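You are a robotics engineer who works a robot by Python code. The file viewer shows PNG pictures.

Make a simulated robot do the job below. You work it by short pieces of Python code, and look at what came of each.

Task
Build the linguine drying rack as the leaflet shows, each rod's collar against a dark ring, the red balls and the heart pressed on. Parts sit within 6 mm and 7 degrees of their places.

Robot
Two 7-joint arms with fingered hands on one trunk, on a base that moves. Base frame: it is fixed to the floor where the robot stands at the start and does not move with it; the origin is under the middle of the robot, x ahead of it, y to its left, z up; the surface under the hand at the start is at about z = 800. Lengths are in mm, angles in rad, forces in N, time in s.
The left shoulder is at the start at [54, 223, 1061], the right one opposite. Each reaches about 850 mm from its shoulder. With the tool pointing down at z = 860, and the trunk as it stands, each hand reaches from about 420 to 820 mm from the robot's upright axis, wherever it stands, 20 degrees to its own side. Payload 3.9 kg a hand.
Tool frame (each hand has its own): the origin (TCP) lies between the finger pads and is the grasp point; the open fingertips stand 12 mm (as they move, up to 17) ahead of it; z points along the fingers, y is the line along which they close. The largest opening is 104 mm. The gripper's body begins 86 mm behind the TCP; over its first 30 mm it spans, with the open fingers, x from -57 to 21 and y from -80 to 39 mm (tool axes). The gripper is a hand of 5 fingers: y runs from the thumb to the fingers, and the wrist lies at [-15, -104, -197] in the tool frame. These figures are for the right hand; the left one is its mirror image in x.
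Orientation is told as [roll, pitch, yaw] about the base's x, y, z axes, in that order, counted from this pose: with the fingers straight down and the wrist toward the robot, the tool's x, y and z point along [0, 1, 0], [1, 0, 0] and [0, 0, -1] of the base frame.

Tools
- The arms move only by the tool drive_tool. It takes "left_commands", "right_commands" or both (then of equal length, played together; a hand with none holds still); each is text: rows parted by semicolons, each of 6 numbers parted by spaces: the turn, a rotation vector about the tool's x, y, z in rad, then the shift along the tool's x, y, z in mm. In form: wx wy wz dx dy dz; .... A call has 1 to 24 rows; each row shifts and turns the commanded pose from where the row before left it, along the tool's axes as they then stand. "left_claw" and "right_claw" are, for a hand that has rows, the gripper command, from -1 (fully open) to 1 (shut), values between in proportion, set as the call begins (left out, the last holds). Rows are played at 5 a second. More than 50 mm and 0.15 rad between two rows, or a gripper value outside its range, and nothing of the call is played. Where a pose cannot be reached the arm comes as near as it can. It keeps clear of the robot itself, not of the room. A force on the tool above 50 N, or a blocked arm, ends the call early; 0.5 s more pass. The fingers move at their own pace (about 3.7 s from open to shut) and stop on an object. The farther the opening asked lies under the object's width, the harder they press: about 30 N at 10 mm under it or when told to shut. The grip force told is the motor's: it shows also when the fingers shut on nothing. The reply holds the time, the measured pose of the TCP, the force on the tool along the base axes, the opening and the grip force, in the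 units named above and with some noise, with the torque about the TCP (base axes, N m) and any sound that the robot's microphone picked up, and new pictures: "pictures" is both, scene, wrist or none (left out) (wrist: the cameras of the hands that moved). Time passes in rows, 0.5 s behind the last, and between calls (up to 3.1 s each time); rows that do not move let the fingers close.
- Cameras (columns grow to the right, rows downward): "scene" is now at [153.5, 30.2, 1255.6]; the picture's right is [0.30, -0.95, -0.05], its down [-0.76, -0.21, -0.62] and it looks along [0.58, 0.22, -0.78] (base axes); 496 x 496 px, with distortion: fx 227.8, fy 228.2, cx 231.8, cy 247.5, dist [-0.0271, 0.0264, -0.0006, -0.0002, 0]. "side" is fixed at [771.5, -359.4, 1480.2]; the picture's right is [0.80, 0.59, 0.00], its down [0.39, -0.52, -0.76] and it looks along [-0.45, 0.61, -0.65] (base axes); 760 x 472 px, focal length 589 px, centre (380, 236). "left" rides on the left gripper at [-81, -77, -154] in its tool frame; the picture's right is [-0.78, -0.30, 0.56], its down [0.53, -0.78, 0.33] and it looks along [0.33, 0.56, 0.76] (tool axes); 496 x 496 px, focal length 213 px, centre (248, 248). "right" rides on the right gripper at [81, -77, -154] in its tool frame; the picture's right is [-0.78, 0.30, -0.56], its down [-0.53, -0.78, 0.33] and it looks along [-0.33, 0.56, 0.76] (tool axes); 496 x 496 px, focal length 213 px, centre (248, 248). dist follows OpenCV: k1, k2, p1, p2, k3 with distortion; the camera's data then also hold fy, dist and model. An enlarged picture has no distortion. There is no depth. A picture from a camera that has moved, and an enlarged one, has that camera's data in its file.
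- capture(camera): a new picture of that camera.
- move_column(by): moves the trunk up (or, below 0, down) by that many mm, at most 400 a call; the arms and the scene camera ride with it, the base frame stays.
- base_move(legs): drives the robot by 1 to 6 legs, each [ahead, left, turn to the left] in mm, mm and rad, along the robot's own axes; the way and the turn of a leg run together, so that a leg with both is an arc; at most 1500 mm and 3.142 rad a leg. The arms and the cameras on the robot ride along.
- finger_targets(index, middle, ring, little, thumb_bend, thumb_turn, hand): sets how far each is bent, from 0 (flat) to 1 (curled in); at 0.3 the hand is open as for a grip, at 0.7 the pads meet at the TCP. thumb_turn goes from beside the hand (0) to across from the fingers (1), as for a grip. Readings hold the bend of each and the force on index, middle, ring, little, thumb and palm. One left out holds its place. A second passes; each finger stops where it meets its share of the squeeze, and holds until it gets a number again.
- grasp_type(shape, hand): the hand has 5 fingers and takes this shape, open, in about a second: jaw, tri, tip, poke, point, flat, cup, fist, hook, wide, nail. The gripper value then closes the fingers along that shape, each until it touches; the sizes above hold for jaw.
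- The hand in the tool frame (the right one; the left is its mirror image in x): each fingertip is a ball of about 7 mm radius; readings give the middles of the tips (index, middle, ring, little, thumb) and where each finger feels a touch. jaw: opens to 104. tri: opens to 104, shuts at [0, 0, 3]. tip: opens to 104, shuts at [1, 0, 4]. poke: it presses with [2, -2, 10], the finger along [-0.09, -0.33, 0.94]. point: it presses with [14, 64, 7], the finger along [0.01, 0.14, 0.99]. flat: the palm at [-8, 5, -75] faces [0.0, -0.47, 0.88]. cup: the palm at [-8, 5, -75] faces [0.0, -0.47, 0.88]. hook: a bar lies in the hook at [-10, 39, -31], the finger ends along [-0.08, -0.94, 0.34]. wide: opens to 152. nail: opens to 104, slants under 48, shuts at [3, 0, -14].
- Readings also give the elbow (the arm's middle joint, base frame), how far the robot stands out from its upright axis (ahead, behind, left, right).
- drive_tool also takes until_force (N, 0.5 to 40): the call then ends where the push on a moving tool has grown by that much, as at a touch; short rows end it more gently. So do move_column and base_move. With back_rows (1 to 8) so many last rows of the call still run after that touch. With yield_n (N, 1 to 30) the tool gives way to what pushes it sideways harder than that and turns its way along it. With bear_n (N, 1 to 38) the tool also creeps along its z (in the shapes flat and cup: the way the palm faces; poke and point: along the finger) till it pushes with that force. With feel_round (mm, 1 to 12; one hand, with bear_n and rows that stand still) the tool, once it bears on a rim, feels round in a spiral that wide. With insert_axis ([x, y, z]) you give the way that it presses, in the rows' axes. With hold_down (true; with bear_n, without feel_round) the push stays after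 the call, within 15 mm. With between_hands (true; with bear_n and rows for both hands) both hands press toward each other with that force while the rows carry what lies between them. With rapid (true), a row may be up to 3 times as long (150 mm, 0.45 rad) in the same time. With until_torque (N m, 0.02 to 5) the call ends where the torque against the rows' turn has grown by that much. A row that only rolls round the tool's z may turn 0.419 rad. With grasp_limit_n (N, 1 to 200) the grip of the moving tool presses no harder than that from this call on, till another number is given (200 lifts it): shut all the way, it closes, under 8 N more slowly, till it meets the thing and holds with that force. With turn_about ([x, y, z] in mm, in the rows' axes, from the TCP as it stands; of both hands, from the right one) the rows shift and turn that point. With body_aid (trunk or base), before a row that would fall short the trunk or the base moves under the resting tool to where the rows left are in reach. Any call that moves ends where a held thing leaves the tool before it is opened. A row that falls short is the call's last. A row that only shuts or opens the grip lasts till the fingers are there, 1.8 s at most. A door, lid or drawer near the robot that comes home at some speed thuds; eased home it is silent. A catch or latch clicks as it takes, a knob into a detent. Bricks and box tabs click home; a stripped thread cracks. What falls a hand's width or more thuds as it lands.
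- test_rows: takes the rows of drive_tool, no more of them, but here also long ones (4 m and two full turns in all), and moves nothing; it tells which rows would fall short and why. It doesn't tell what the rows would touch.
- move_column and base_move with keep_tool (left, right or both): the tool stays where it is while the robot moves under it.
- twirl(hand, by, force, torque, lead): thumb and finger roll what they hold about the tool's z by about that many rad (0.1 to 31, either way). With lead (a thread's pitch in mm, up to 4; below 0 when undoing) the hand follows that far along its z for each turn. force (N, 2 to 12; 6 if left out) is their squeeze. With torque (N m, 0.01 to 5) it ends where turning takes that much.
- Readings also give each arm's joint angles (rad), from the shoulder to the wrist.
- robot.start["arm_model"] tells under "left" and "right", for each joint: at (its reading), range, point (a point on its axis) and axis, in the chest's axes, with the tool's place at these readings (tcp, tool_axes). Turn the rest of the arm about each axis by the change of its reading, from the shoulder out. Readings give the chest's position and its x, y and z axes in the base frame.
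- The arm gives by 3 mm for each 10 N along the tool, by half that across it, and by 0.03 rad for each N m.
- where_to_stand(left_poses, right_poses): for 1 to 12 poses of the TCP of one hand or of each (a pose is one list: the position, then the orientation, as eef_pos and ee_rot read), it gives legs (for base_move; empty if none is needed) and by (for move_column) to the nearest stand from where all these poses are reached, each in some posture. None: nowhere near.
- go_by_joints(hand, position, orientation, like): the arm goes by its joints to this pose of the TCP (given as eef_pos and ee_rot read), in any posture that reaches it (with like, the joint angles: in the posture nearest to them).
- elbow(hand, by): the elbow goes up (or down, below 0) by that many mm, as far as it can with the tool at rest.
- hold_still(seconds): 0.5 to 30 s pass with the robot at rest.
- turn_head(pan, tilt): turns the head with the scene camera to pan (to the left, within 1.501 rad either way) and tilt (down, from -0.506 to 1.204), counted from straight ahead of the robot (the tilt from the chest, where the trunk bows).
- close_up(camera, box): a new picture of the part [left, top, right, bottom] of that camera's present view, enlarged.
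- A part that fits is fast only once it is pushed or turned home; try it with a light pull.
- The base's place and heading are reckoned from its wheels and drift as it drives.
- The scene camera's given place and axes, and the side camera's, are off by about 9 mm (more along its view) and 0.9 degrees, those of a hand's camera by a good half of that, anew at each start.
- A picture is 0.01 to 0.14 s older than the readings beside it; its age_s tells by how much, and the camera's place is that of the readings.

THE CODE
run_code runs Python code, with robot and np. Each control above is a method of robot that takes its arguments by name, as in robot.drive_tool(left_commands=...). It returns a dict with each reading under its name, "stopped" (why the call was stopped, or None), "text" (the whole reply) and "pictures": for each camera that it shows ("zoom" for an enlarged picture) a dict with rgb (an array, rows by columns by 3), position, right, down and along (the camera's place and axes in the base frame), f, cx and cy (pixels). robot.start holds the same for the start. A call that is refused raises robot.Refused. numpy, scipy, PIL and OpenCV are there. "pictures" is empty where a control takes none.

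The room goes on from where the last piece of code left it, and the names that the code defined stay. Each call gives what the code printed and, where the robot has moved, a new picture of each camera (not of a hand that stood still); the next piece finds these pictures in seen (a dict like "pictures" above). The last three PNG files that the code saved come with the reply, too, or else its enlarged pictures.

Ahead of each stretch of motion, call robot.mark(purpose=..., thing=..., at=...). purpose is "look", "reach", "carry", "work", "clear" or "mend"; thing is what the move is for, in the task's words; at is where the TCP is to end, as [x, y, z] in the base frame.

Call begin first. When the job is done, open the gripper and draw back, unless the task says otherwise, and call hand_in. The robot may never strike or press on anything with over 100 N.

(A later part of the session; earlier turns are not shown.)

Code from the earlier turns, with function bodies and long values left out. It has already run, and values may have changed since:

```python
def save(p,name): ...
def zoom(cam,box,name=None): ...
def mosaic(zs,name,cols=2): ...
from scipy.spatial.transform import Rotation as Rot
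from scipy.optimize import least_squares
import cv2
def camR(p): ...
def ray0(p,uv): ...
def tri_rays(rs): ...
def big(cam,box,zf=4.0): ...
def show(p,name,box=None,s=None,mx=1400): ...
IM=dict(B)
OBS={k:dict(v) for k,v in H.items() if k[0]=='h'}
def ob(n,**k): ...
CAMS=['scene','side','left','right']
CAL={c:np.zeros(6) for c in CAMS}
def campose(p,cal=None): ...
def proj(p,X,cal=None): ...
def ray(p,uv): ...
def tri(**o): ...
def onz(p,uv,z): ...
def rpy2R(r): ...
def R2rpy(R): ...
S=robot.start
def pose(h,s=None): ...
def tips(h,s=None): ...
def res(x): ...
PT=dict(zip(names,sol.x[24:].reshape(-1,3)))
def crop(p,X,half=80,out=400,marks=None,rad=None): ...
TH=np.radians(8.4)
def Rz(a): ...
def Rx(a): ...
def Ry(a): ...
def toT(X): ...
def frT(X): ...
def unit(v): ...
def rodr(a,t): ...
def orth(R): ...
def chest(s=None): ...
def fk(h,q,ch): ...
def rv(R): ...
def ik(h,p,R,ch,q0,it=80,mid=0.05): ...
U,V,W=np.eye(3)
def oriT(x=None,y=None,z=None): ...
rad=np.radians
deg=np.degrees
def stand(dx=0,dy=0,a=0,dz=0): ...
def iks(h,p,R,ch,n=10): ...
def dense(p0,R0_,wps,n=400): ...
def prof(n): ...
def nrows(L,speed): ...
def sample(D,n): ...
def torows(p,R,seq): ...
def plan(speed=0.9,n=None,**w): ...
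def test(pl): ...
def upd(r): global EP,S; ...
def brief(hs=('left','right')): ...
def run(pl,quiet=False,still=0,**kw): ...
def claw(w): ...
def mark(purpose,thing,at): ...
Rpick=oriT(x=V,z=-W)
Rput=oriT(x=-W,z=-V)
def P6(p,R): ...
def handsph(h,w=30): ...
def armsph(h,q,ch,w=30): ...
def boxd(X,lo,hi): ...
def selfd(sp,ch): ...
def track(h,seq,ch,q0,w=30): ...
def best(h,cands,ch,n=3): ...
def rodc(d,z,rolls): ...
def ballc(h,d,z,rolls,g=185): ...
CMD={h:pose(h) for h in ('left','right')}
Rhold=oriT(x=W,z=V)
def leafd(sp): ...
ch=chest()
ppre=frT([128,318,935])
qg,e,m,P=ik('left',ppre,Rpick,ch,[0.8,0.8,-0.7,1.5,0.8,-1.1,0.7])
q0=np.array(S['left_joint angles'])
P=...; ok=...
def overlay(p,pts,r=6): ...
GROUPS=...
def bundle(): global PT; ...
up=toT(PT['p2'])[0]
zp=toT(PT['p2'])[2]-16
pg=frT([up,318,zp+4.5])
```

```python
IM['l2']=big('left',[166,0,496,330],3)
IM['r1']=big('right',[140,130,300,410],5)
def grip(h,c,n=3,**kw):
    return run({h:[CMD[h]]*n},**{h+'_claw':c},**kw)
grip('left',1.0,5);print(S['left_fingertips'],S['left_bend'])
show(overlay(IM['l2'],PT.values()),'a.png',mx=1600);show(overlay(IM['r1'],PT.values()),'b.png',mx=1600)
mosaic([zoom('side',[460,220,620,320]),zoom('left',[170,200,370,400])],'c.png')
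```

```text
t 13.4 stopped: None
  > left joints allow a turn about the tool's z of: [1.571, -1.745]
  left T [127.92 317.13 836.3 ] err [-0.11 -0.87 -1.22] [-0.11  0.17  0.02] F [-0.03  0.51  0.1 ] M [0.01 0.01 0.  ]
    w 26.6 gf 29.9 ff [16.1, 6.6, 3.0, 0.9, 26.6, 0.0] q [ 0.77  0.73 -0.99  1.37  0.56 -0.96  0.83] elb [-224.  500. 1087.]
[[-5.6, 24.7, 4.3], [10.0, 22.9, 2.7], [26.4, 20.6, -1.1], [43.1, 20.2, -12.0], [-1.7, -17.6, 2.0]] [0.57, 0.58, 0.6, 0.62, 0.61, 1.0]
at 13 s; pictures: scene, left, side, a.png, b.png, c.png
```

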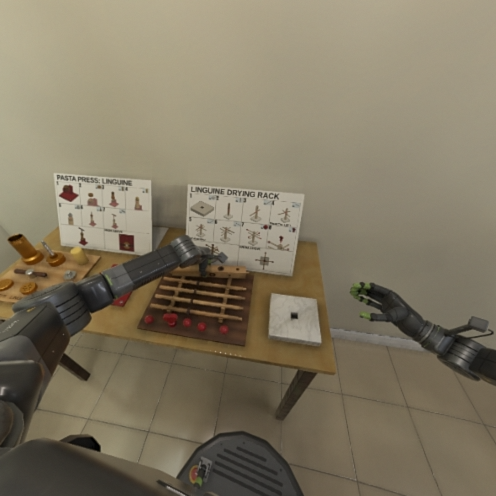

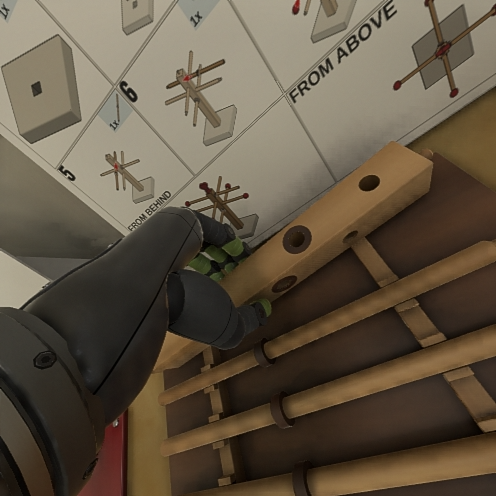

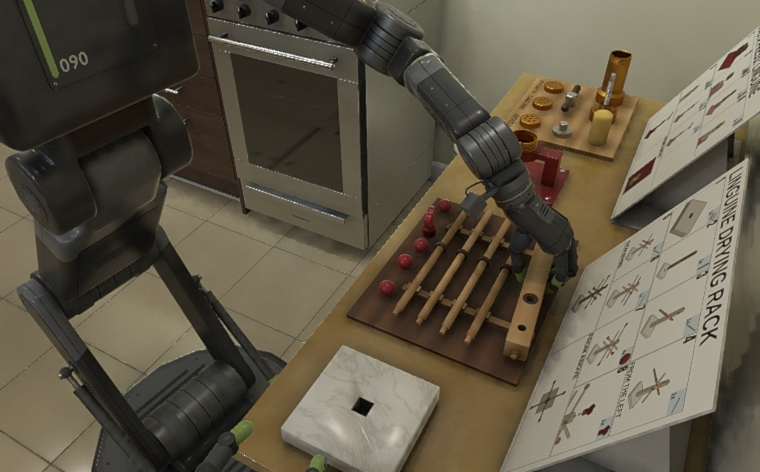

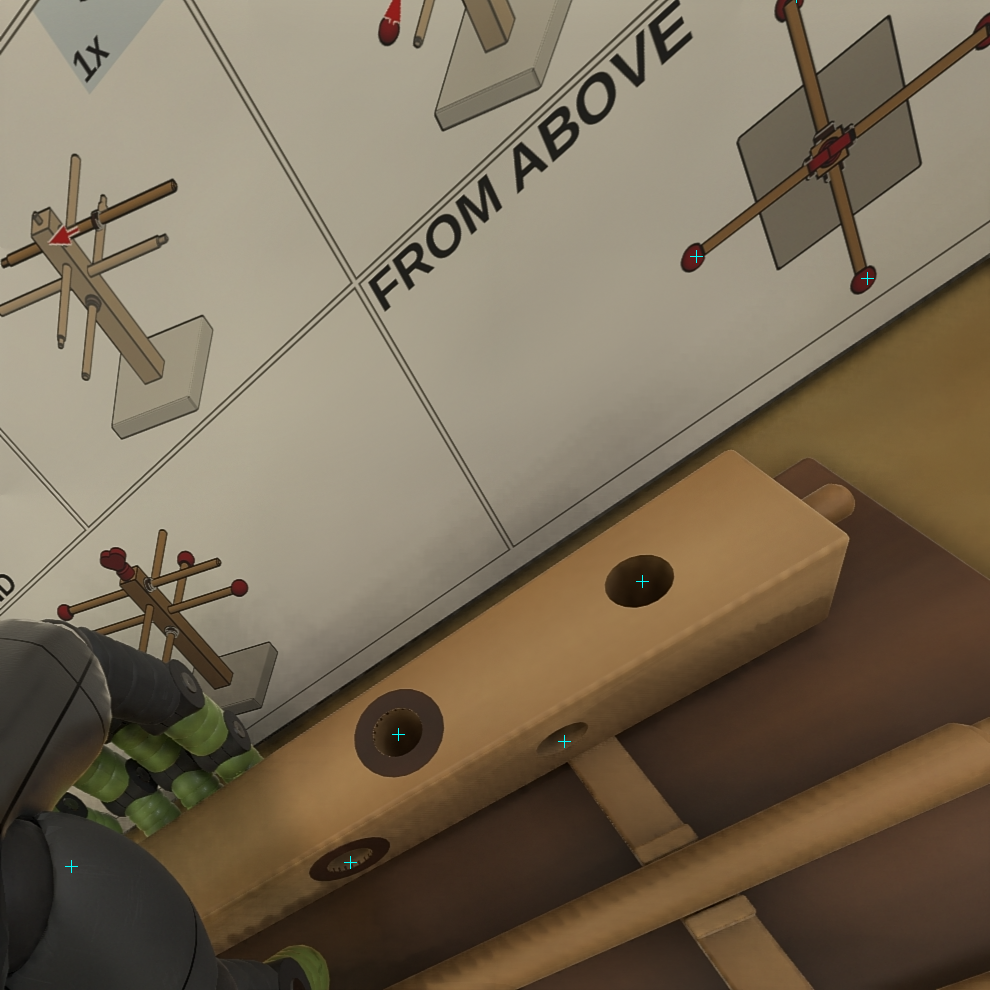

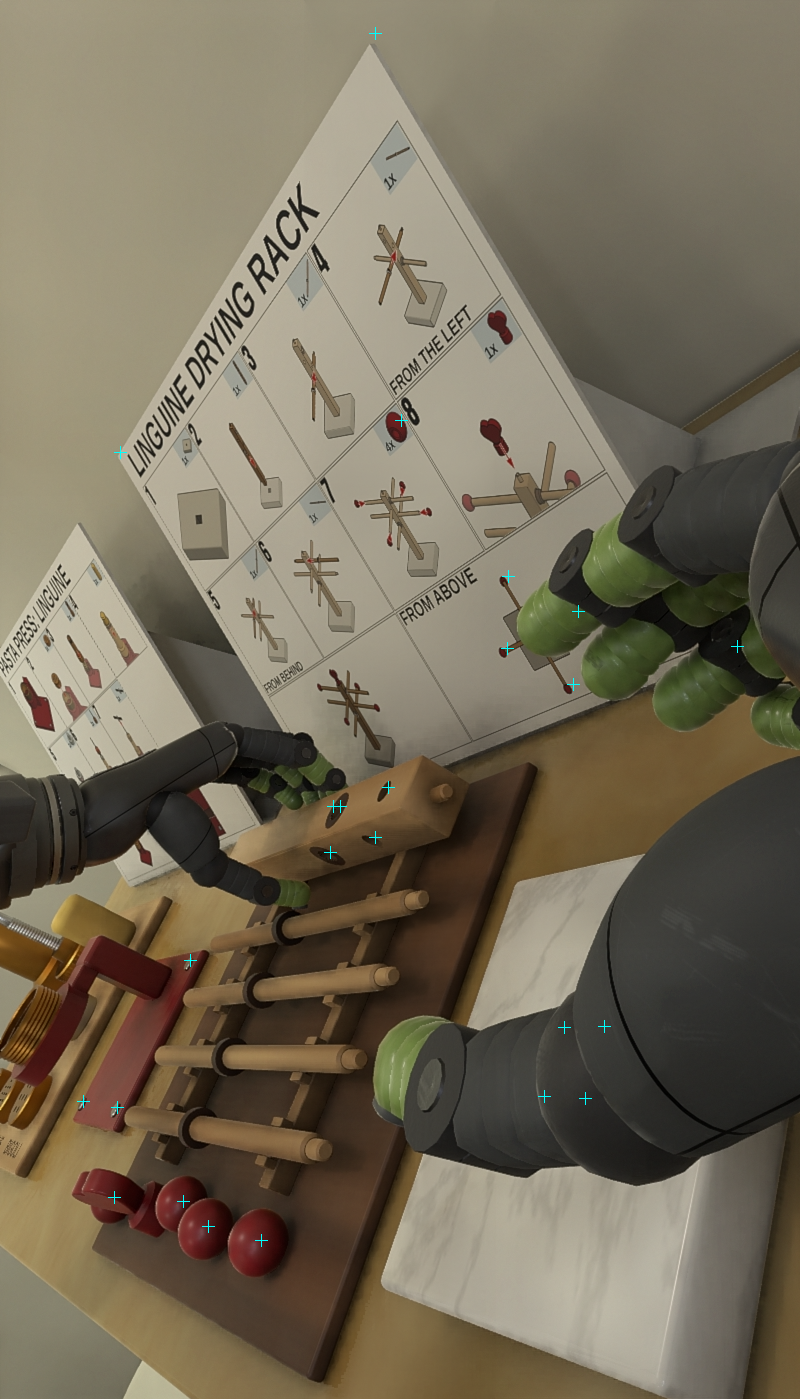

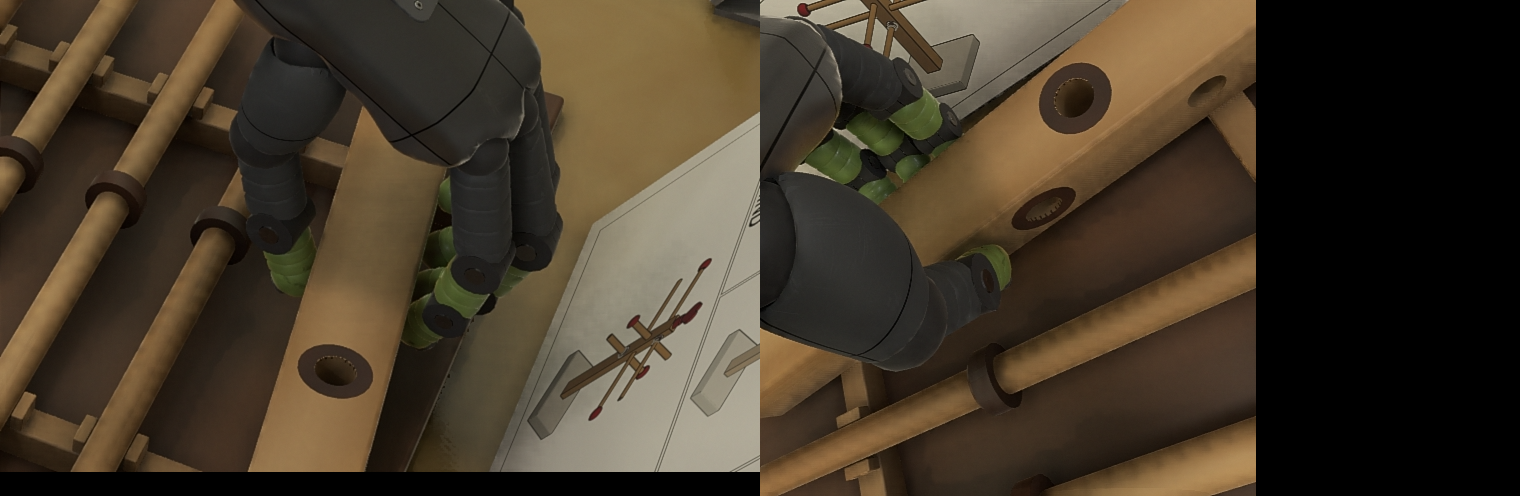

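```python
for n,uv in dict(Ll=(693,257.5),Lb=(863.5,280),p2=(399,733),p4=(639.5,581),p1=(349.5,859),p3=(563,739.5)).items(): ob(n,l2=uv)
for n,uv in dict(Lt=(504,581),Ll=(503.5,652),Lb=(569,689),L7=(396.5,426.5),LTL=(117,456),LTR=(369.5,44),p2=(337,810),p4=(384,792),p1=(327.5,856),b3=(205.5,1228),b4=(258,1242.5)).items(): ob(n,r1=uv)
bundle()
for n in ('hFL','hFR','hBR','hBL','p1','p2','p3','p4','b1','b2','b3','b4'): print(n,toT(PT[n]))
def feat(p):
    if '_F' not in p or p['_F'].shape[:2]!=p['rgb'].shape[:2]:
        p['_F']=cv2.GaussianBlur(np.sqrt(np.asarray(p['rgb']).astype('float32')+30)*20,(0,0),0.9)
    return p['_F']
def perp(a):
    a=unit(a);b=unit(np.cross(a,W if abs(a[2])<0.9 else U));return b,np.cross(a,b)
def e_line(A,B_,n):
    A=np.array(A,float);B_=np.array(B_,float);return np.linspace(A,B_,n),np.tile(unit(B_-A),(n,1))
def e_circ(c,a,r,n=28):
    b1,b2=perp(a);t=np.linspace(0,2*np.pi,n,endpoint=False)[:,None]
    return c+r*(np.cos(t)*b1+np.sin(t)*b2),-np.sin(t)*b1+np.cos(t)*b2
def e_cyl(A,B_,r,o,n):
    a=unit(B_-A);w=(o-A)-((o-A)@a)*a;D=np.linalg.norm(w);w=w/D;s=np.cross(a,w);c=min(r/D,1);out=[]
    for sg in (1,-1):
        off=r*(c*w+sg*np.sqrt(1-c*c)*s);out.append(e_line(A+off,B_+off,n))
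    return out
def e_sph(c,r,o,n=40):
    D=np.linalg.norm(o-c);w=(o-c)/D;return e_circ(c+w*r*r/D,w,r*np.sqrt(1-(r/D)**2),n)
def e_box(lo,hi,o,bev,step=5,axes=(0,1,2),skip=(),inner=False):
    lo=np.array(lo,float);hi=np.array(hi,float);out=[]
    for k in axes:
        i,j=[a for a in range(3) if a!=k]
        for si in (-1,1):
            for sj in (-1,1):
                if (i,si) in skip or (j,sj) in skip: continue
                A=np.zeros(3);A[i]=(hi if si>0 else lo)[i];A[j]=(hi if sj>0 else lo)[j]
                vi=(o[i]-A[i])*si>0;vj=(o[j]-A[j])*sj>0
                if vi==vj: continue
                A[i]-=si*bev;A[j]-=sj*bev;nn=unit(np.cross(np.eye(3)[k],o-A))
                if nn[i]*si+nn[j]*sj<0: nn=-nn
                A=A+nn*bev;B_=A.copy();A[k]=lo[k]+bev+1;B_[k]=hi[k]-bev-1
                out.append(e_line(A,B_,max(3,int((hi[k]-lo[k])/step))))
    return out
PM=dict(ring=11.5,hole=6.3,bev=2.0,h1=150.,top=270.,ten=22.,tw=11.)
RINGN=[-U,V,U,-V]
def m_post(o,tenon=True,holes=(0,1,2,3),box=True):
    out=[]
    for k in holes:
        n=RINGN[k];c=(PM['h1']+30*k)*W
        for s,r in ((1,PM['ring']),(-1,PM['hole'])):
            cc=c+s*n*16
            if unit(o-cc)@(s*n)>0.12: out.append(e_circ(cc,n,r,32 if s>0 else 20))
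    if box: out+=e_box([-16,-16,0],[16,16,PM['top']],o,PM['bev'],6,skip=[(2,-1)])
    if tenon: out+=e_box([-PM['tw'],-PM['tw'],-PM['ten']],[PM['tw'],PM['tw'],-8],o,1.0,2,skip=[(2,1)])
    return out
def cat(es): return np.vstack([e[0] for e in es]),np.vstack([e[1] for e in es])
def occl(p,X):
    sp=p.get('occ')
    if sp is None: return np.zeros(len(X),bool)
    o,_=campose(p);D=X-o;L=np.linalg.norm(D,axis=1);D=D/L[:,None];C=sp[:,:3]-o
    keep=np.linalg.norm(C,axis=1)>sp[:,3]+25;C=C[keep];r=sp[keep,3]
    t=D@C.T;d2=(C**2).sum(1)[None]-t**2
    return ((d2<r**2)&(t>0)&(t<L[:,None]+4)).any(1)
def search(p,X,Tn,rmm,thr=2.0):
    o,Rc=campose(p);dep=(X-o)@Rc[:,2];u=proj(p,X);t=proj(p,X+Tn*0.3)-u;t/=np.linalg.norm(t,axis=1)[:,None]+1e-9;n=np.c_[-t[:,1],t[:,0]]
    sc=p['f']/np.maximum(dep,1);F=feat(p);h,w=F.shape[:2]
    ok=(dep>20)&(u[:,0]>4)&(u[:,1]>4)&(u[:,0]<w-4)&(u[:,1]<h-4)&~occl(p,X)
    if not ok.any(): return ok,u,n,sc
    r=max(2.5,rmm*np.median(sc[ok]));s=np.arange(-r-1,r+1.01,0.5);acc=0
    for k in (-1.5,0,1.5):
        G=(u[:,None]+k*t[:,None]+s[None,:,None]*n[:,None]-0.5).clip(-1e4,1e4).astype('float32')
        acc=acc+cv2.remap(F,G[...,0],G[...,1],cv2.INTER_CUBIC,borderMode=cv2.BORDER_REPLICATE)/3
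    g=acc[:,2:]-acc[:,:-2];lum=g.mean(2);g=np.sqrt(lum**2+3*((g-lum[...,None])**2).sum(2));ss=s[1:-1]
    pk=np.zeros_like(g);pk[:,1:-1]=np.where((g[:,1:-1]>=g[:,2:])&(g[:,1:-1]>=g[:,:-2]),g[:,1:-1],0)
    i=np.clip(np.argmax(pk*np.exp(-0.5*(ss/r)**2),1),1,len(ss)-2);a=np.arange(len(X))
    den=g[a,i-1]-2*g[a,i]+g[a,i+1];off=ss[i]+0.25*np.clip((g[a,i-1]-g[a,i+1])/np.minimum(den,-1e-6),-1,1)
    return ok&(pk[a,i]>thr),u+off[:,None]*n,n,sc
def fit(model,p0,R0_,ims,radii=(5,3,2,1.2,0.8),sig=(30,30,30,.5,.5,.5),verbose=True):
    x=np.zeros(6);sig=np.array(sig,float)
    def PR(x): return p0+R0_@x[:3],R0_@Rot.from_rotvec(x[3:]).as_matrix()
    for rmm in radii:
        p,R=PR(x);dat=[]
        for im in ims:
            es=model((campose(im)[0]-p)@R)
            if not es: continue
            P,Tn=cat(es);ok,u,n,sc=search(im,p+P@R.T,Tn@R.T,rmm)
            dat.append((im,P[ok],u[ok],n[ok],sc[ok]))
        def rs(x):
            p,R=PR(x);return [((proj(im,p+P@R.T)-u)*n).sum(1)/sc for im,P,u,n,sc in dat]
        fs=max(0.15,rmm/4)
        def rr(x):
            e=np.concatenate(rs(x));return np.r_[np.sign(e)*fs*np.sqrt(np.log1p((e/fs)**2)),x/sig*0.5]
        x=least_squares(rr,x,x_scale=[1,1,1,.01,.01,.01]).x
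    if verbose: print('  fit',[(d[0]['cam'],len(e),round(float(np.median(np.abs(e))),2)) for d,e in zip(dat,rs(x)) if len(e)],'d',x[:3],deg(x[3:]))
    return PR(x)
def draw(im,items,X=None,half_mm=None,out=500):
    if X is not None:
        o,Rc=campose(im);q=crop(im,X,half_mm*im['f']/((X-o)@Rc[:,2]),out)
    else: q=dict(im,rgb=im['rgb'].copy())
    for model,p,R in items:
        es=model((campose(q)[0]-p)@R)
        if not es: continue
        P,_=cat(es)
        for u in proj(q,p+P@R.T):
            if np.all(np.abs(u)<5000): cv2.circle(q['rgb'],(int((u[0]-.5)*8),int((u[1]-.5)*8)),8,(0,255,255),-1,cv2.LINE_AA,3)
    return q['rgb']
def spheres():
    out=[]
    for h in ('left','right'):
        sp=armsph(h,S[h+'_joint angles'],chest(),S[h+'_grip_width']);out.append(sp)
    return np.vstack(out)
def look(cam,pts,margin=15,zf=5):
    p=dict(robot.capture(camera=cam)['pictures'][cam],cam=cam);pts=np.atleast_2d(pts)
    o,Rc=campose(p);dep=(pts-o)@Rc[:,2];pts=pts[dep>20];u=proj(p,pts);m=margin*p['f']/dep[dep>20].min()*1.2+2
    Wd,Hd=p['rgb'].shape[1],p['rgb'].shape[0]
    box=[max(0,u[:,0].min()-m),max(0,u[:,1].min()-m),min(Wd,u[:,0].max()+m),min(Hd,u[:,1].max()+m)]
    im=big(cam,box,zf);im['occ']=spheres();return im
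Rl=oriT(x=U,y=W);pl0=PT['p2']-Rl@[0,16,180]
pp,Rp=fit(m_post,pl0,Rl,[IM[k] for k in ('s0','d0','r0','l0','l1','l2','r1','s1')],(1.5,1,.7))
print(toT(pp),deg(rv(Rl.T@Rp)))
mosaic([draw(IM[k],[(m_post,pp,Rp)],pp+Rp@[0,0,z],hm) for z,hm in ((-5,35),(215,70)) for k in ('s0','d0','l0')],'a.png',3)
tc,Rt=pose('left');Rg=Rz(rad(5.5));p1=tc+Rg@(pp-tc)+Rz(TH)@[2,0,0];R1=Rg@Rp
ends=np.array([p1+R1@[0,0,-25],p1+R1@[0,0,280]])
ims=[look('left',ends,20,2.5),look('side',ends,20,3),look('scene',ends,20,5),look('right',ends,20,5)]
p1,R1=fit(m_post,p1,R1,ims)
print('in hand',(p1-tc)@Rt,deg(rv(R1@Rp.T))@Rz(TH))
mosaic([draw(im,[(m_post,p1,R1)],p1+R1@[0,0,140],170,700) for im in ims],'b.png')
```

```text
rms 0.8140462784568303 [(('Ll', 'l1'), np.float64(-3.0)), (('Lb', 'l1'), np.float64(-2.9)), (('p1', 'l2'), np.float64(2.9)), (('p3', 'l0'), np.float64(-2.9))]
scene [-8.46  1.28  3.26  4.52 -5.66  2.82] [0.8  1.04 0.67 0.7  0.81 0.7 ]
side [-4.63  2.13  5.67  3.2  -5.34 -0.26] [1.28 0.71 0.79 0.79 0.89 1.08]
left [-0.51 -0.08  3.83 -9.09 -2.84  3.71] [0.46 0.92 0.49 0.63 0.51 0.63]
right [ 1.8  -1.74 -4.06  2.11  1.03 -5.14] [0.63 0.94 0.6  0.68 1.05 0.91]
sd [1.08 0.35 0.34]
hFL [-12.17  13.08 827.13]
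hFR [-12.09  -9.35 827.25]
hBR [ 10.12  -9.15 827.27]
hBL [ 10.16  13.1  827.09]
p1 [112.94 290.79 835.5 ]
p2 [128.68 260.83 851.47]
p3 [112.82 230.96 835.59]
p4 [128.75 201.23 851.4 ]
b1 [-81.99 447.53 817.66]
b2 [-72.36 326.64 817.74]
b3 [-78.36 278.11 817.76]
b4 [-76.02 210.24 817.7 ]
  fit [('scene', 238, 0.18), ('side', 185, 0.19), ('right', 169, 0.17), ('left', 239, 0.2), ('left', 203, 0.22), ('left', 163, 0.29), ('right', 198, 0.25), ('scene', 234, 0.28)] d [ 0.81 -0.8  -0.08] [-0.11 -0.18  0.02]
[129.5  440.91 834.67] [-0.11 -0.18  0.02]
  fit [('left', 164, 0.18), ('side', 116, 0.16), ('scene', 158, 0.35), ('right', 219, 0.23)] d [-5.68  0.39  0.08] [ 0.07  0.73 -0.28]
in hand [122.76 -13.89   1.04] [0.05 0.28 6.23]
at 13 s; pictures: a.png, b.png
```

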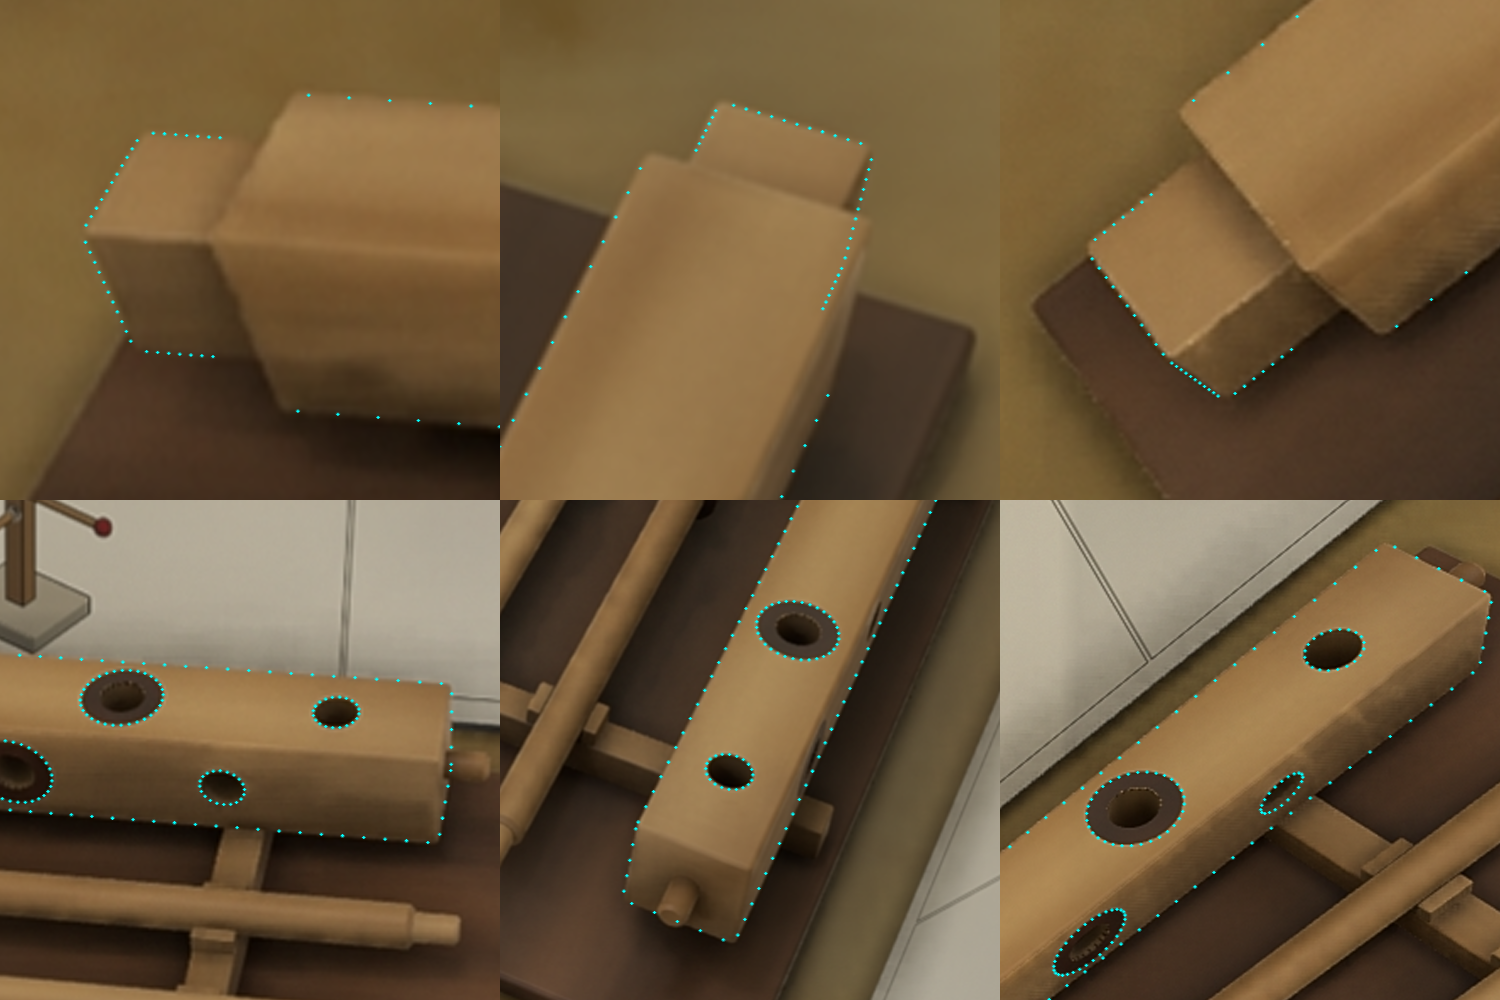

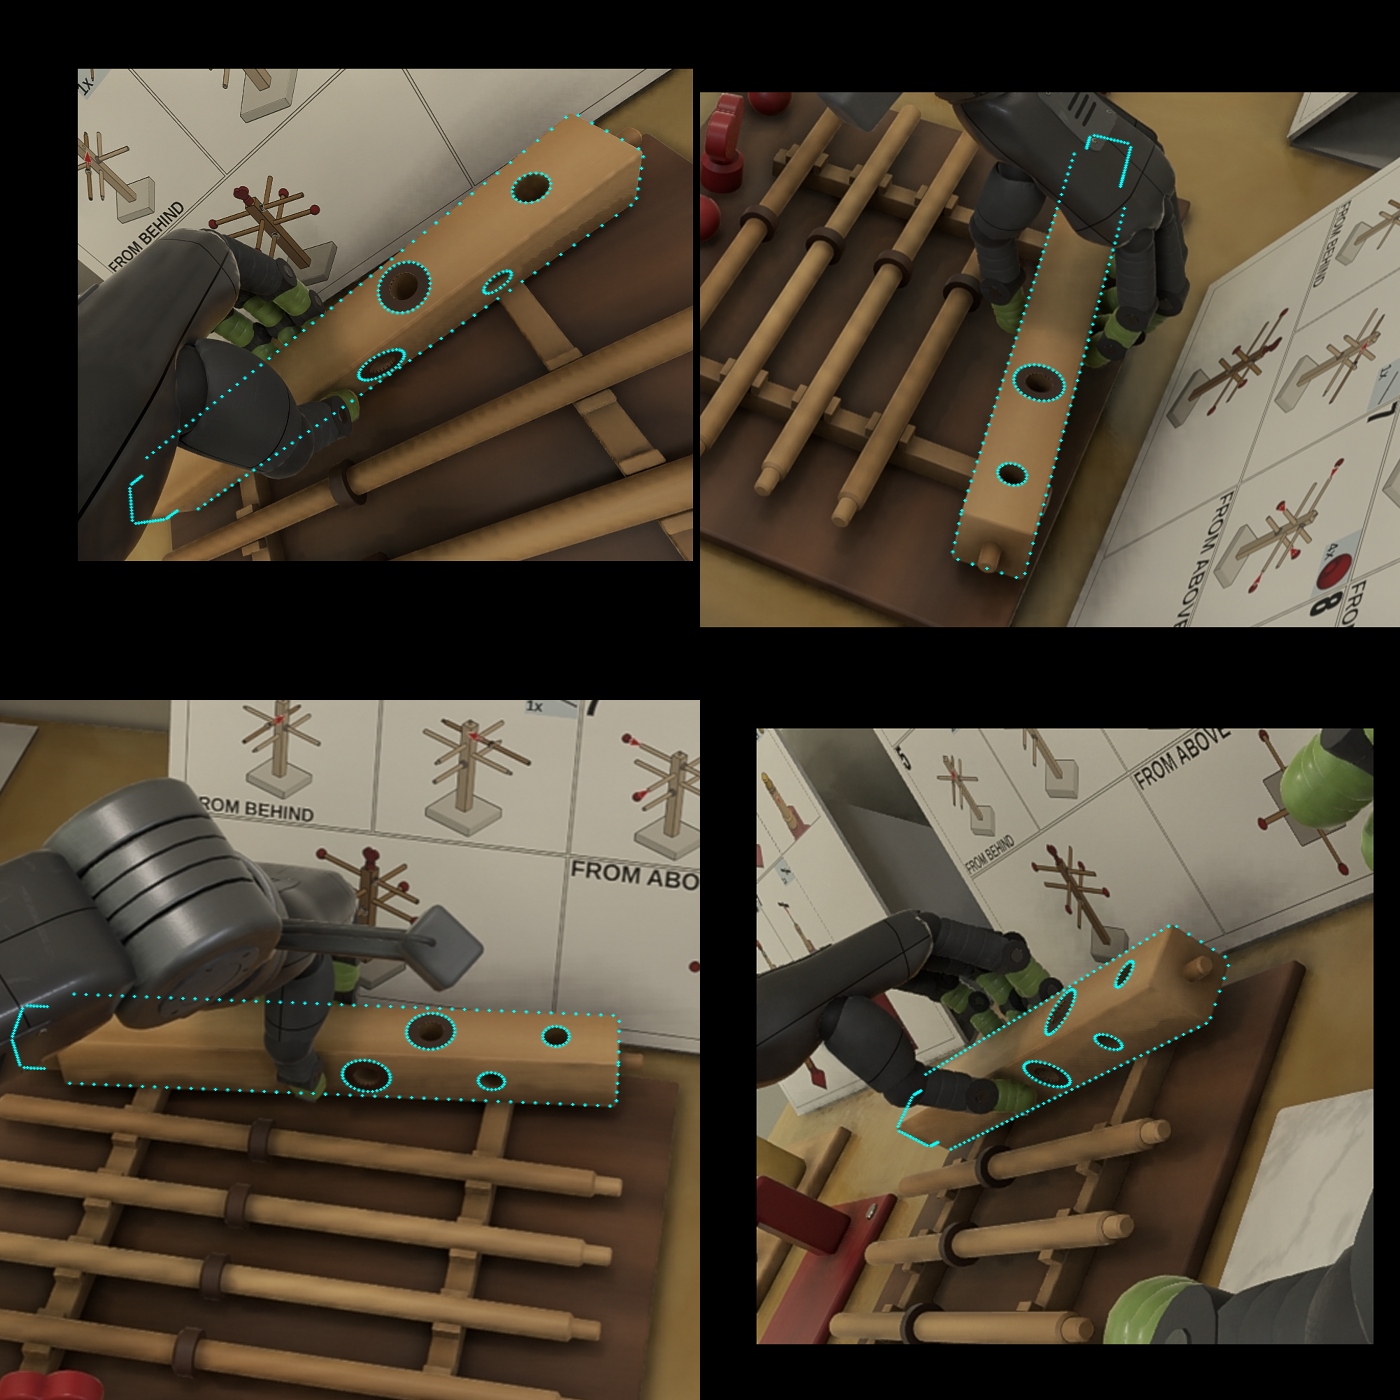

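```python
def inhand(h,p,R):
    t,Rt=pose(h);return (p-t)@Rt,Rt.T@R
def toolfor(G,p,R):
    Rt=R@G[1].T;return p-Rt@G[0],Rt
def slerp(Ra,Rb,s): return Ra@Rot.from_rotvec(rv(Ra.T@Rb)*s).as_matrix()
def m_hole(o,a=11.2):
    c=np.array([[-a,-a,0],[a,-a,0],[a,a,0],[-a,a,0.]])
    return [e_line(c[i]*.9+c[(i+1)%4]*.1,c[i]*.1+c[(i+1)%4]*.9,12) for i in range(4)]
def m_marble(o): return e_box([-75,-75,-26],[75,75,0],o,3.0,5,axes=(0,1),skip=[(2,-1)])
ph=np.mean([PT[k] for k in ('hFL','hFR','hBL','hBR')],axis=0)
IM['s2']=look('scene',[frT([a,b,826]) for a in(-75,75) for b in (-75,75)],5,6)
ph,Rh=fit(lambda o:m_hole(o)+m_marble(o),ph,Rz(TH),[IM['s2'],IM['d_marb'],IM['r_marb'],IM['s_marb']],(1.5,1,.6),sig=(9,9,9,.001,.001,.1))
print(toT(ph),deg(rv(Rh)))
G=inhand('left',p1,R1)
pt,Rt=toolfor(G,ph+[0,0,22+6],Rh);print(toT(pt))
Ra=CMD['left'][1]
pl=plan(left=[(frT([126,315,890]),slerp(Ra,Rt,0.03)),(frT([85,200,995]),slerp(Ra,Rt,0.55)),(frT([12,25,1010]),slerp(Ra,Rt,0.97)),(pt,Rt)],speed=0.75)
for p,R in pl['left']: print(toT(p).round(),toT(p+R@(G[0]+G[1]@[0,0,-22])).round())
if 'every row' in test(pl)['text']:
    mark('carry','post',pt-[0,0,28]);run(pl)
    t_,R_=pose('left');p1,R1=t_+R_@G[0],R_@G[1]
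    ends=np.array([p1+R1@[0,0,-35],p1+R1@[0,0,280]])
    ims=[look('left',ends[1:]-[[0,0,0],[0,0,150]],20,2.5),look('side',ends,20,5),look('scene',ends,20,6),look('right',ends,20,3)]
    p1,R1=fit(m_post,p1,R1,ims)
    print('in hand',inhand('left',p1,R1)[0],'tenon',toT(p1+R1@[0,0,-22])-toT(ph),deg(rv(Rh.T@R1)))
    mosaic([draw(im,[(m_post,p1,R1)],p1+R1@[0,0,140],170,700) for im in ims],'a.png')
    mosaic([draw(im,[(m_post,p1,R1),(m_hole,ph,Rh)],ph+[0,0,10],30,600) for im in ims[1:3]],'b.png')
```

```text
fit [('scene', 108, 0.09), ('side', 108, 0.06), ('right', 108, 0.06), ('scene', 106, 0.1)] d [ 0.01  0.02 -0.28] [ 0.    0.02 -0.08]
[ -0.98   1.94 826.91] [0.   0.02 8.32]
[ -0.01   3.09 978.45]
[128. 318. 853.] [112. 462. 851.]
[126. 316. 884.] [111. 460. 878.]
[123. 308. 916.] [107. 451. 897.]
[118. 296. 936.] [104. 436. 902.]
[114. 283. 951.] [100. 419. 903.]
[109. 269. 963.] [ 97. 400. 901.]
[104. 254. 974.] [ 93. 378. 898.]
[ 99. 239. 982.] [ 89. 354. 894.]
[ 93. 222. 989.] [ 84. 328. 890.]
[ 86. 203. 994.] [ 78. 298. 884.]
[ 78. 181. 998.] [ 71. 265. 879.]
[  69.  158. 1001.] [ 63. 228. 874.]
[  59.  132. 1004.] [ 54. 189. 870.]
[  48.  105. 1006.] [ 44. 148. 867.]
[  36.   77. 1008.] [ 33. 105. 866.]
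[  22.   46. 1010.] [ 20.  60. 865.]
[   8.   18. 1006.] [  7.  21. 860.]
[  3.   8. 988.] [  2.   8. 842.]
[ -0.   3. 978.] [ -1.   2. 833.]
every row is in reach
left fingertips at the last pose, as now bent (base frame): [[515.0, -30.0, 986.0], [515.0, -29.0, 969.0], [514.0, -26.0, 953.0], [513.0, -14.0, 937.0], [474.0, -34.0, 978.0]]
t 17.7 stopped: None
  > left joints allow a turn about the tool's z of: [1.92, 0.0]
  left T [  0.22   0.69 978.7 ] err [ 0.24 -2.4   0.25] [ 0.27 -0.01 -0.24] F [-0.54  0.48 -2.1 ] M [-0.02 -0.01 -0.03]
    w 25.4 gf 30.1 ff [15.0, 6.3, 4.2, 2.2, 27.8, 0.0] q [ 0.55  0.54 -1.11  1.59  1.25  0.25  0.97] elb [-259.  451. 1014.]
  fit [('left', 53, 0.37), ('side', 97, 0.41), ('scene', 189, 0.21), ('right', 115, 0.6)] d [-0.55  2.73 -1.78] [ 0.18 -1.53  0.91]
in hand [124.47 -14.62  -1.7 ] tenon [0.3  1.1  4.49] [ 0.44 -1.54  0.67]
at 18 s; pictures: scene, left, side, a.png, b.png
```

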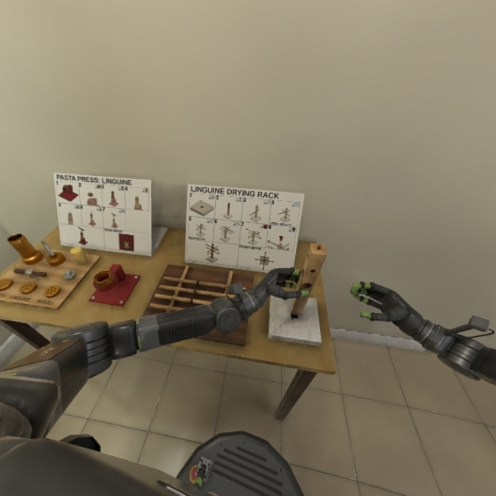

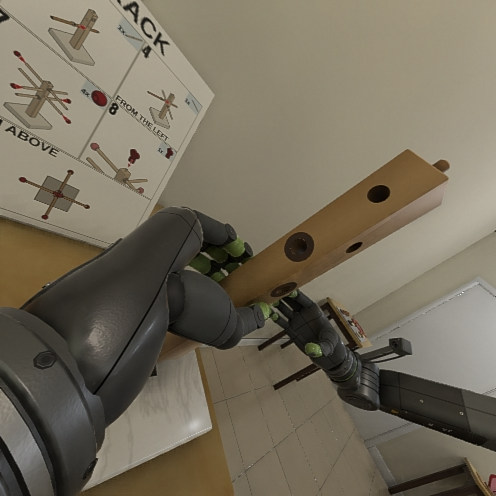

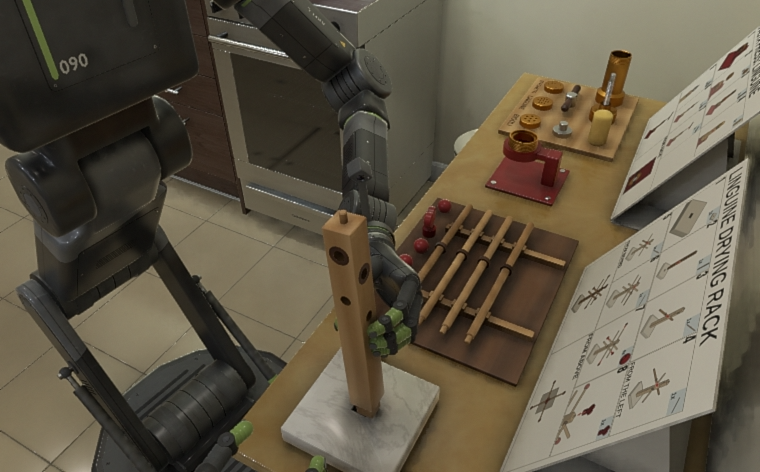

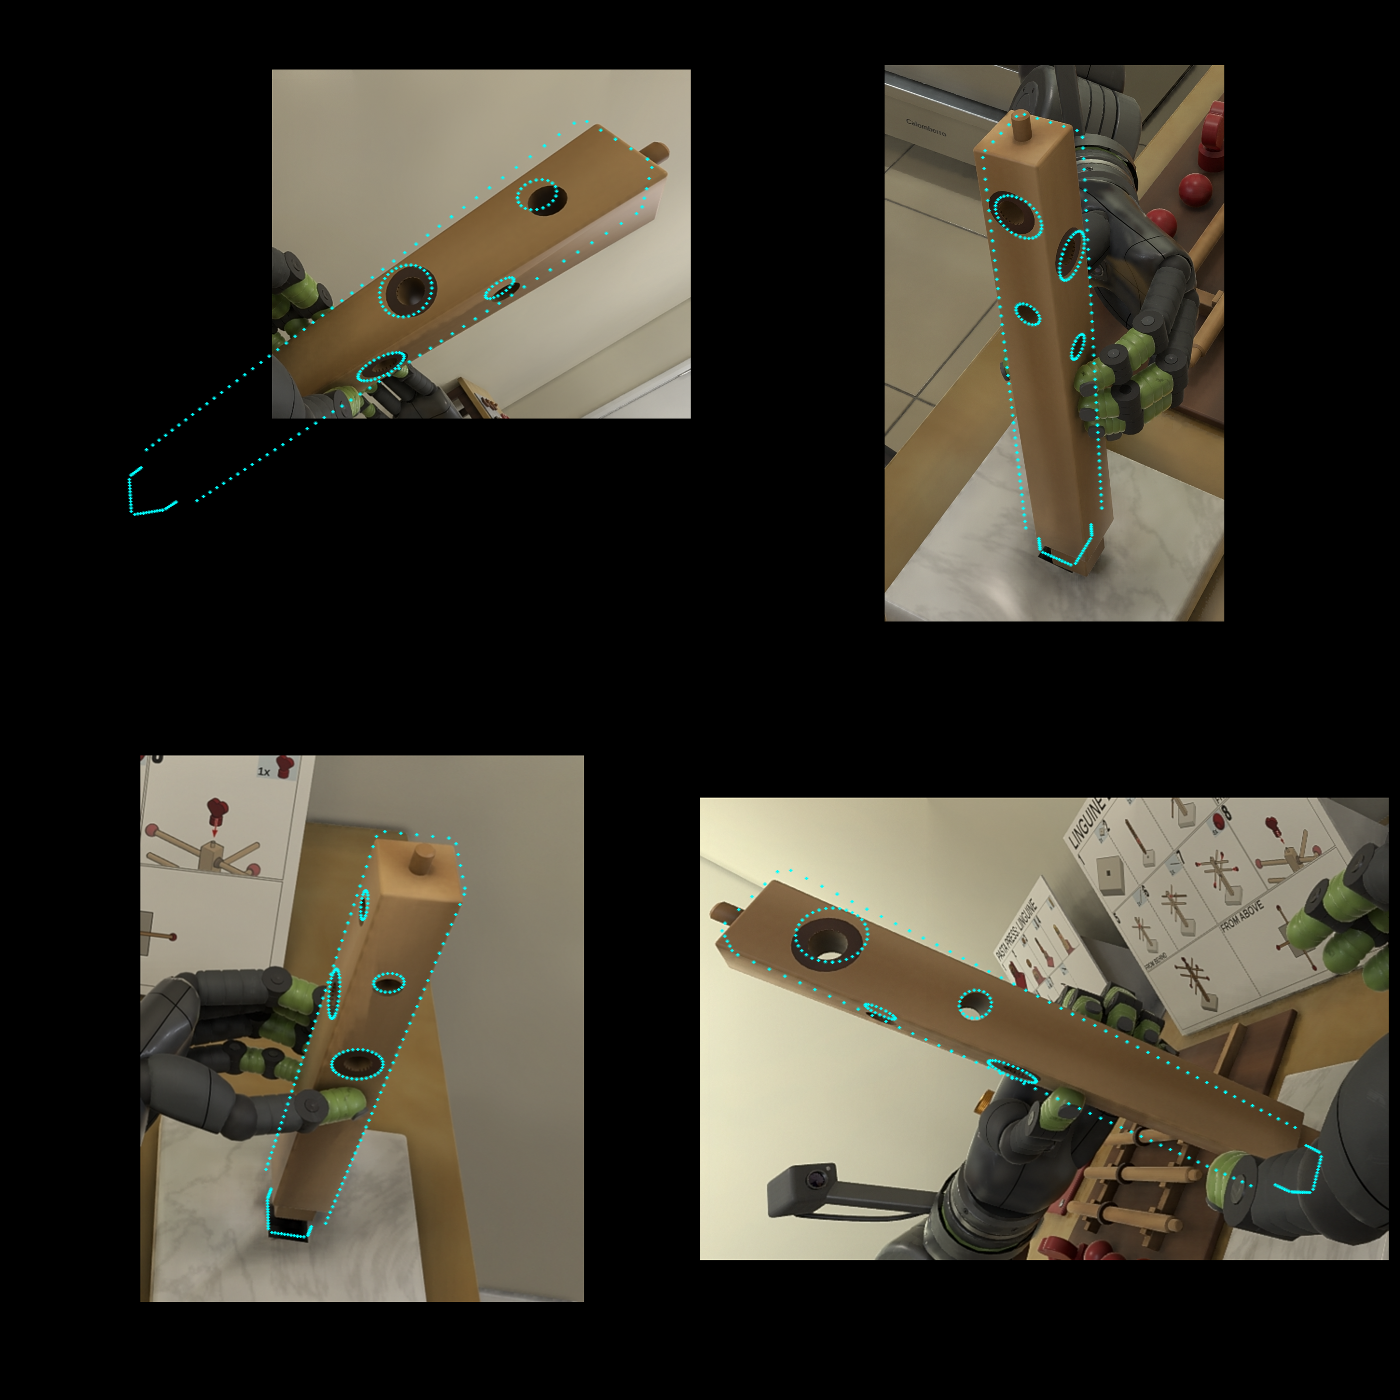

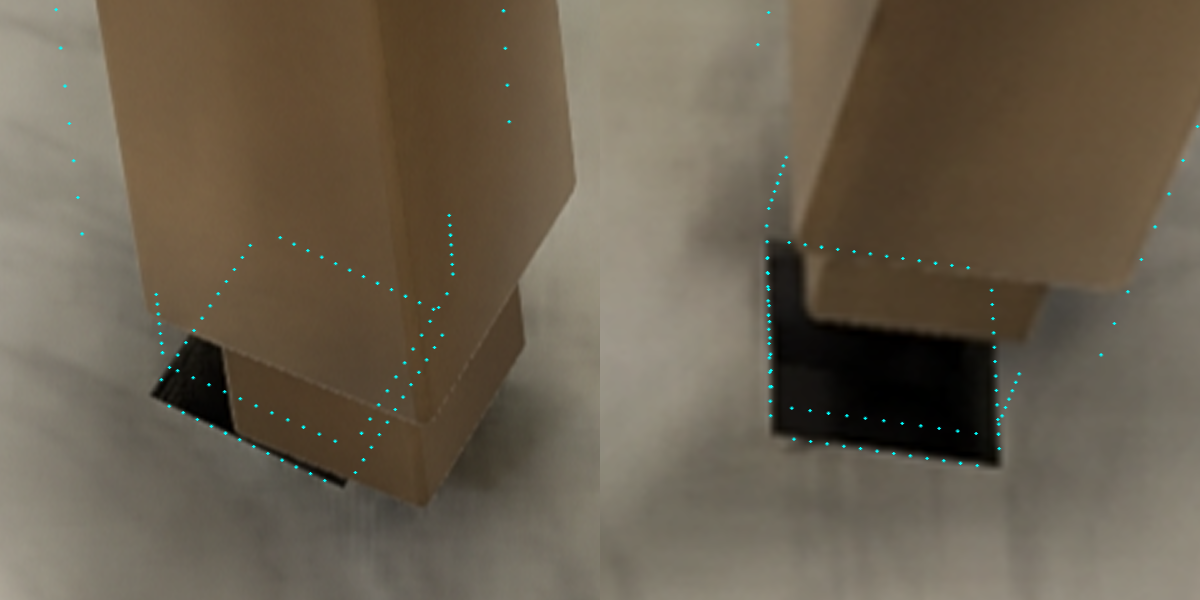

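```python
def score(model,p,R,ims):
    tot=0;N=0
    for im in ims:
        es=model((campose(im)[0]-p)@R)
        if not es: continue
        P,Tn=cat(es);X=p+P@R.T;ok,u,n,sc=search(im,X,Tn@R.T,1.5,4.0)
        e=np.abs(((proj(im,X)-u)*n).sum(1)/sc);tot+=np.exp(-(e[ok]/0.5)**2).sum();N+=len(X)
    return tot/N
def mfit(model,starts,ims,radii=(8,5,3,2,1.2,.8),**kw):
    o=[]
    for p,R in starts:
        p,R=fit(model,p,R,ims,radii,verbose=False,**kw);o.append((score(model,p,R,ims),p,R))
    o.sort(key=lambda a:-a[0]);print('  scores',[round(a[0],2) for a in o])
    return fit(model,o[0][1],o[0][2],ims,(.8,),**kw)
def rotabout(p,R,c,Rg): return c+Rg@(p-c),Rg@R
print(S['left_fingertips'])
t_,R_=pose('left')
p1,R1=mfit(m_post,[rotabout(p1,R1,t_,Rot.from_rotvec(Rz(TH)@V*rad(a)).as_matrix()) for a in (-2,-4,-6)],ims)
print('in hand',inhand('left',p1,R1)[0],'tenon',toT(p1+R1@[0,0,-22])-toT(ph),deg(rv(Rh.T@R1)))
for sub in ([ims[0]],ims[1:3],ims[1:]):
    pa,Ra_=fit(m_post,p1,R1,sub,(1.5,1,.6));print('tenon',toT(pa+Ra_@[0,0,-22])-toT(ph),deg(rv(Rh.T@Ra_)),toT(pa+Ra_@[0,0,200]))
mosaic([draw(im,[(m_post,p1,R1)],p1+R1@[0,0,140],170,500) for im in ims]+[draw(im,[(m_post,p1,R1),(m_hole,ph,Rh)],ph+[0,0,10],30,500) for im in ims[1:3]],'a.png',3)
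```

```text
[[-7.1, 22.2, 3.9], [10.7, 21.6, 2.9], [26.9, 21.3, 0.2], [42.8, 21.1, -11.8], [1.4, -19.5, 3.2]]
  scores [np.float64(0.58), np.float64(0.58), np.float64(0.58)]
  fit [('left', 79, 0.51), ('side', 230, 0.09), ('scene', 225, 0.12), ('right', 181, 0.17)] d [ 0.   -0.    0.01] [ 0.    0.   -0.02]
in hand [124.86  -5.56   1.35] tenon [10.53 -2.37  5.11] [-0.57 -4.65  0.53]
  fit [('left', 164, 0.06)] d [ 0.2  -2.77  1.58] [ 0.11  0.1  -0.1 ]
tenon [10.59 -5.08  6.73] [-0.45 -4.56  0.43] [  -7.98   -1.45 1054.93]
  fit [('side', 229, 0.1), ('scene', 225, 0.09)] d [ 0.04 -0.05  0.08] [-0.01  0.    0.03]
tenon [10.57 -2.43  5.19] [-0.58 -4.65  0.56] [  -8.36    1.68 1053.37]
  fit [('side', 229, 0.1), ('scene', 224, 0.11), ('right', 182, 0.16)] d [-0.   -0.02  0.  ] [-0.01  0.01  0.02]
tenon [10.53 -2.39  5.11] [-0.57 -4.65  0.55] [  -8.39    1.7  1053.28]
at 18 s; pictures: a.png
```

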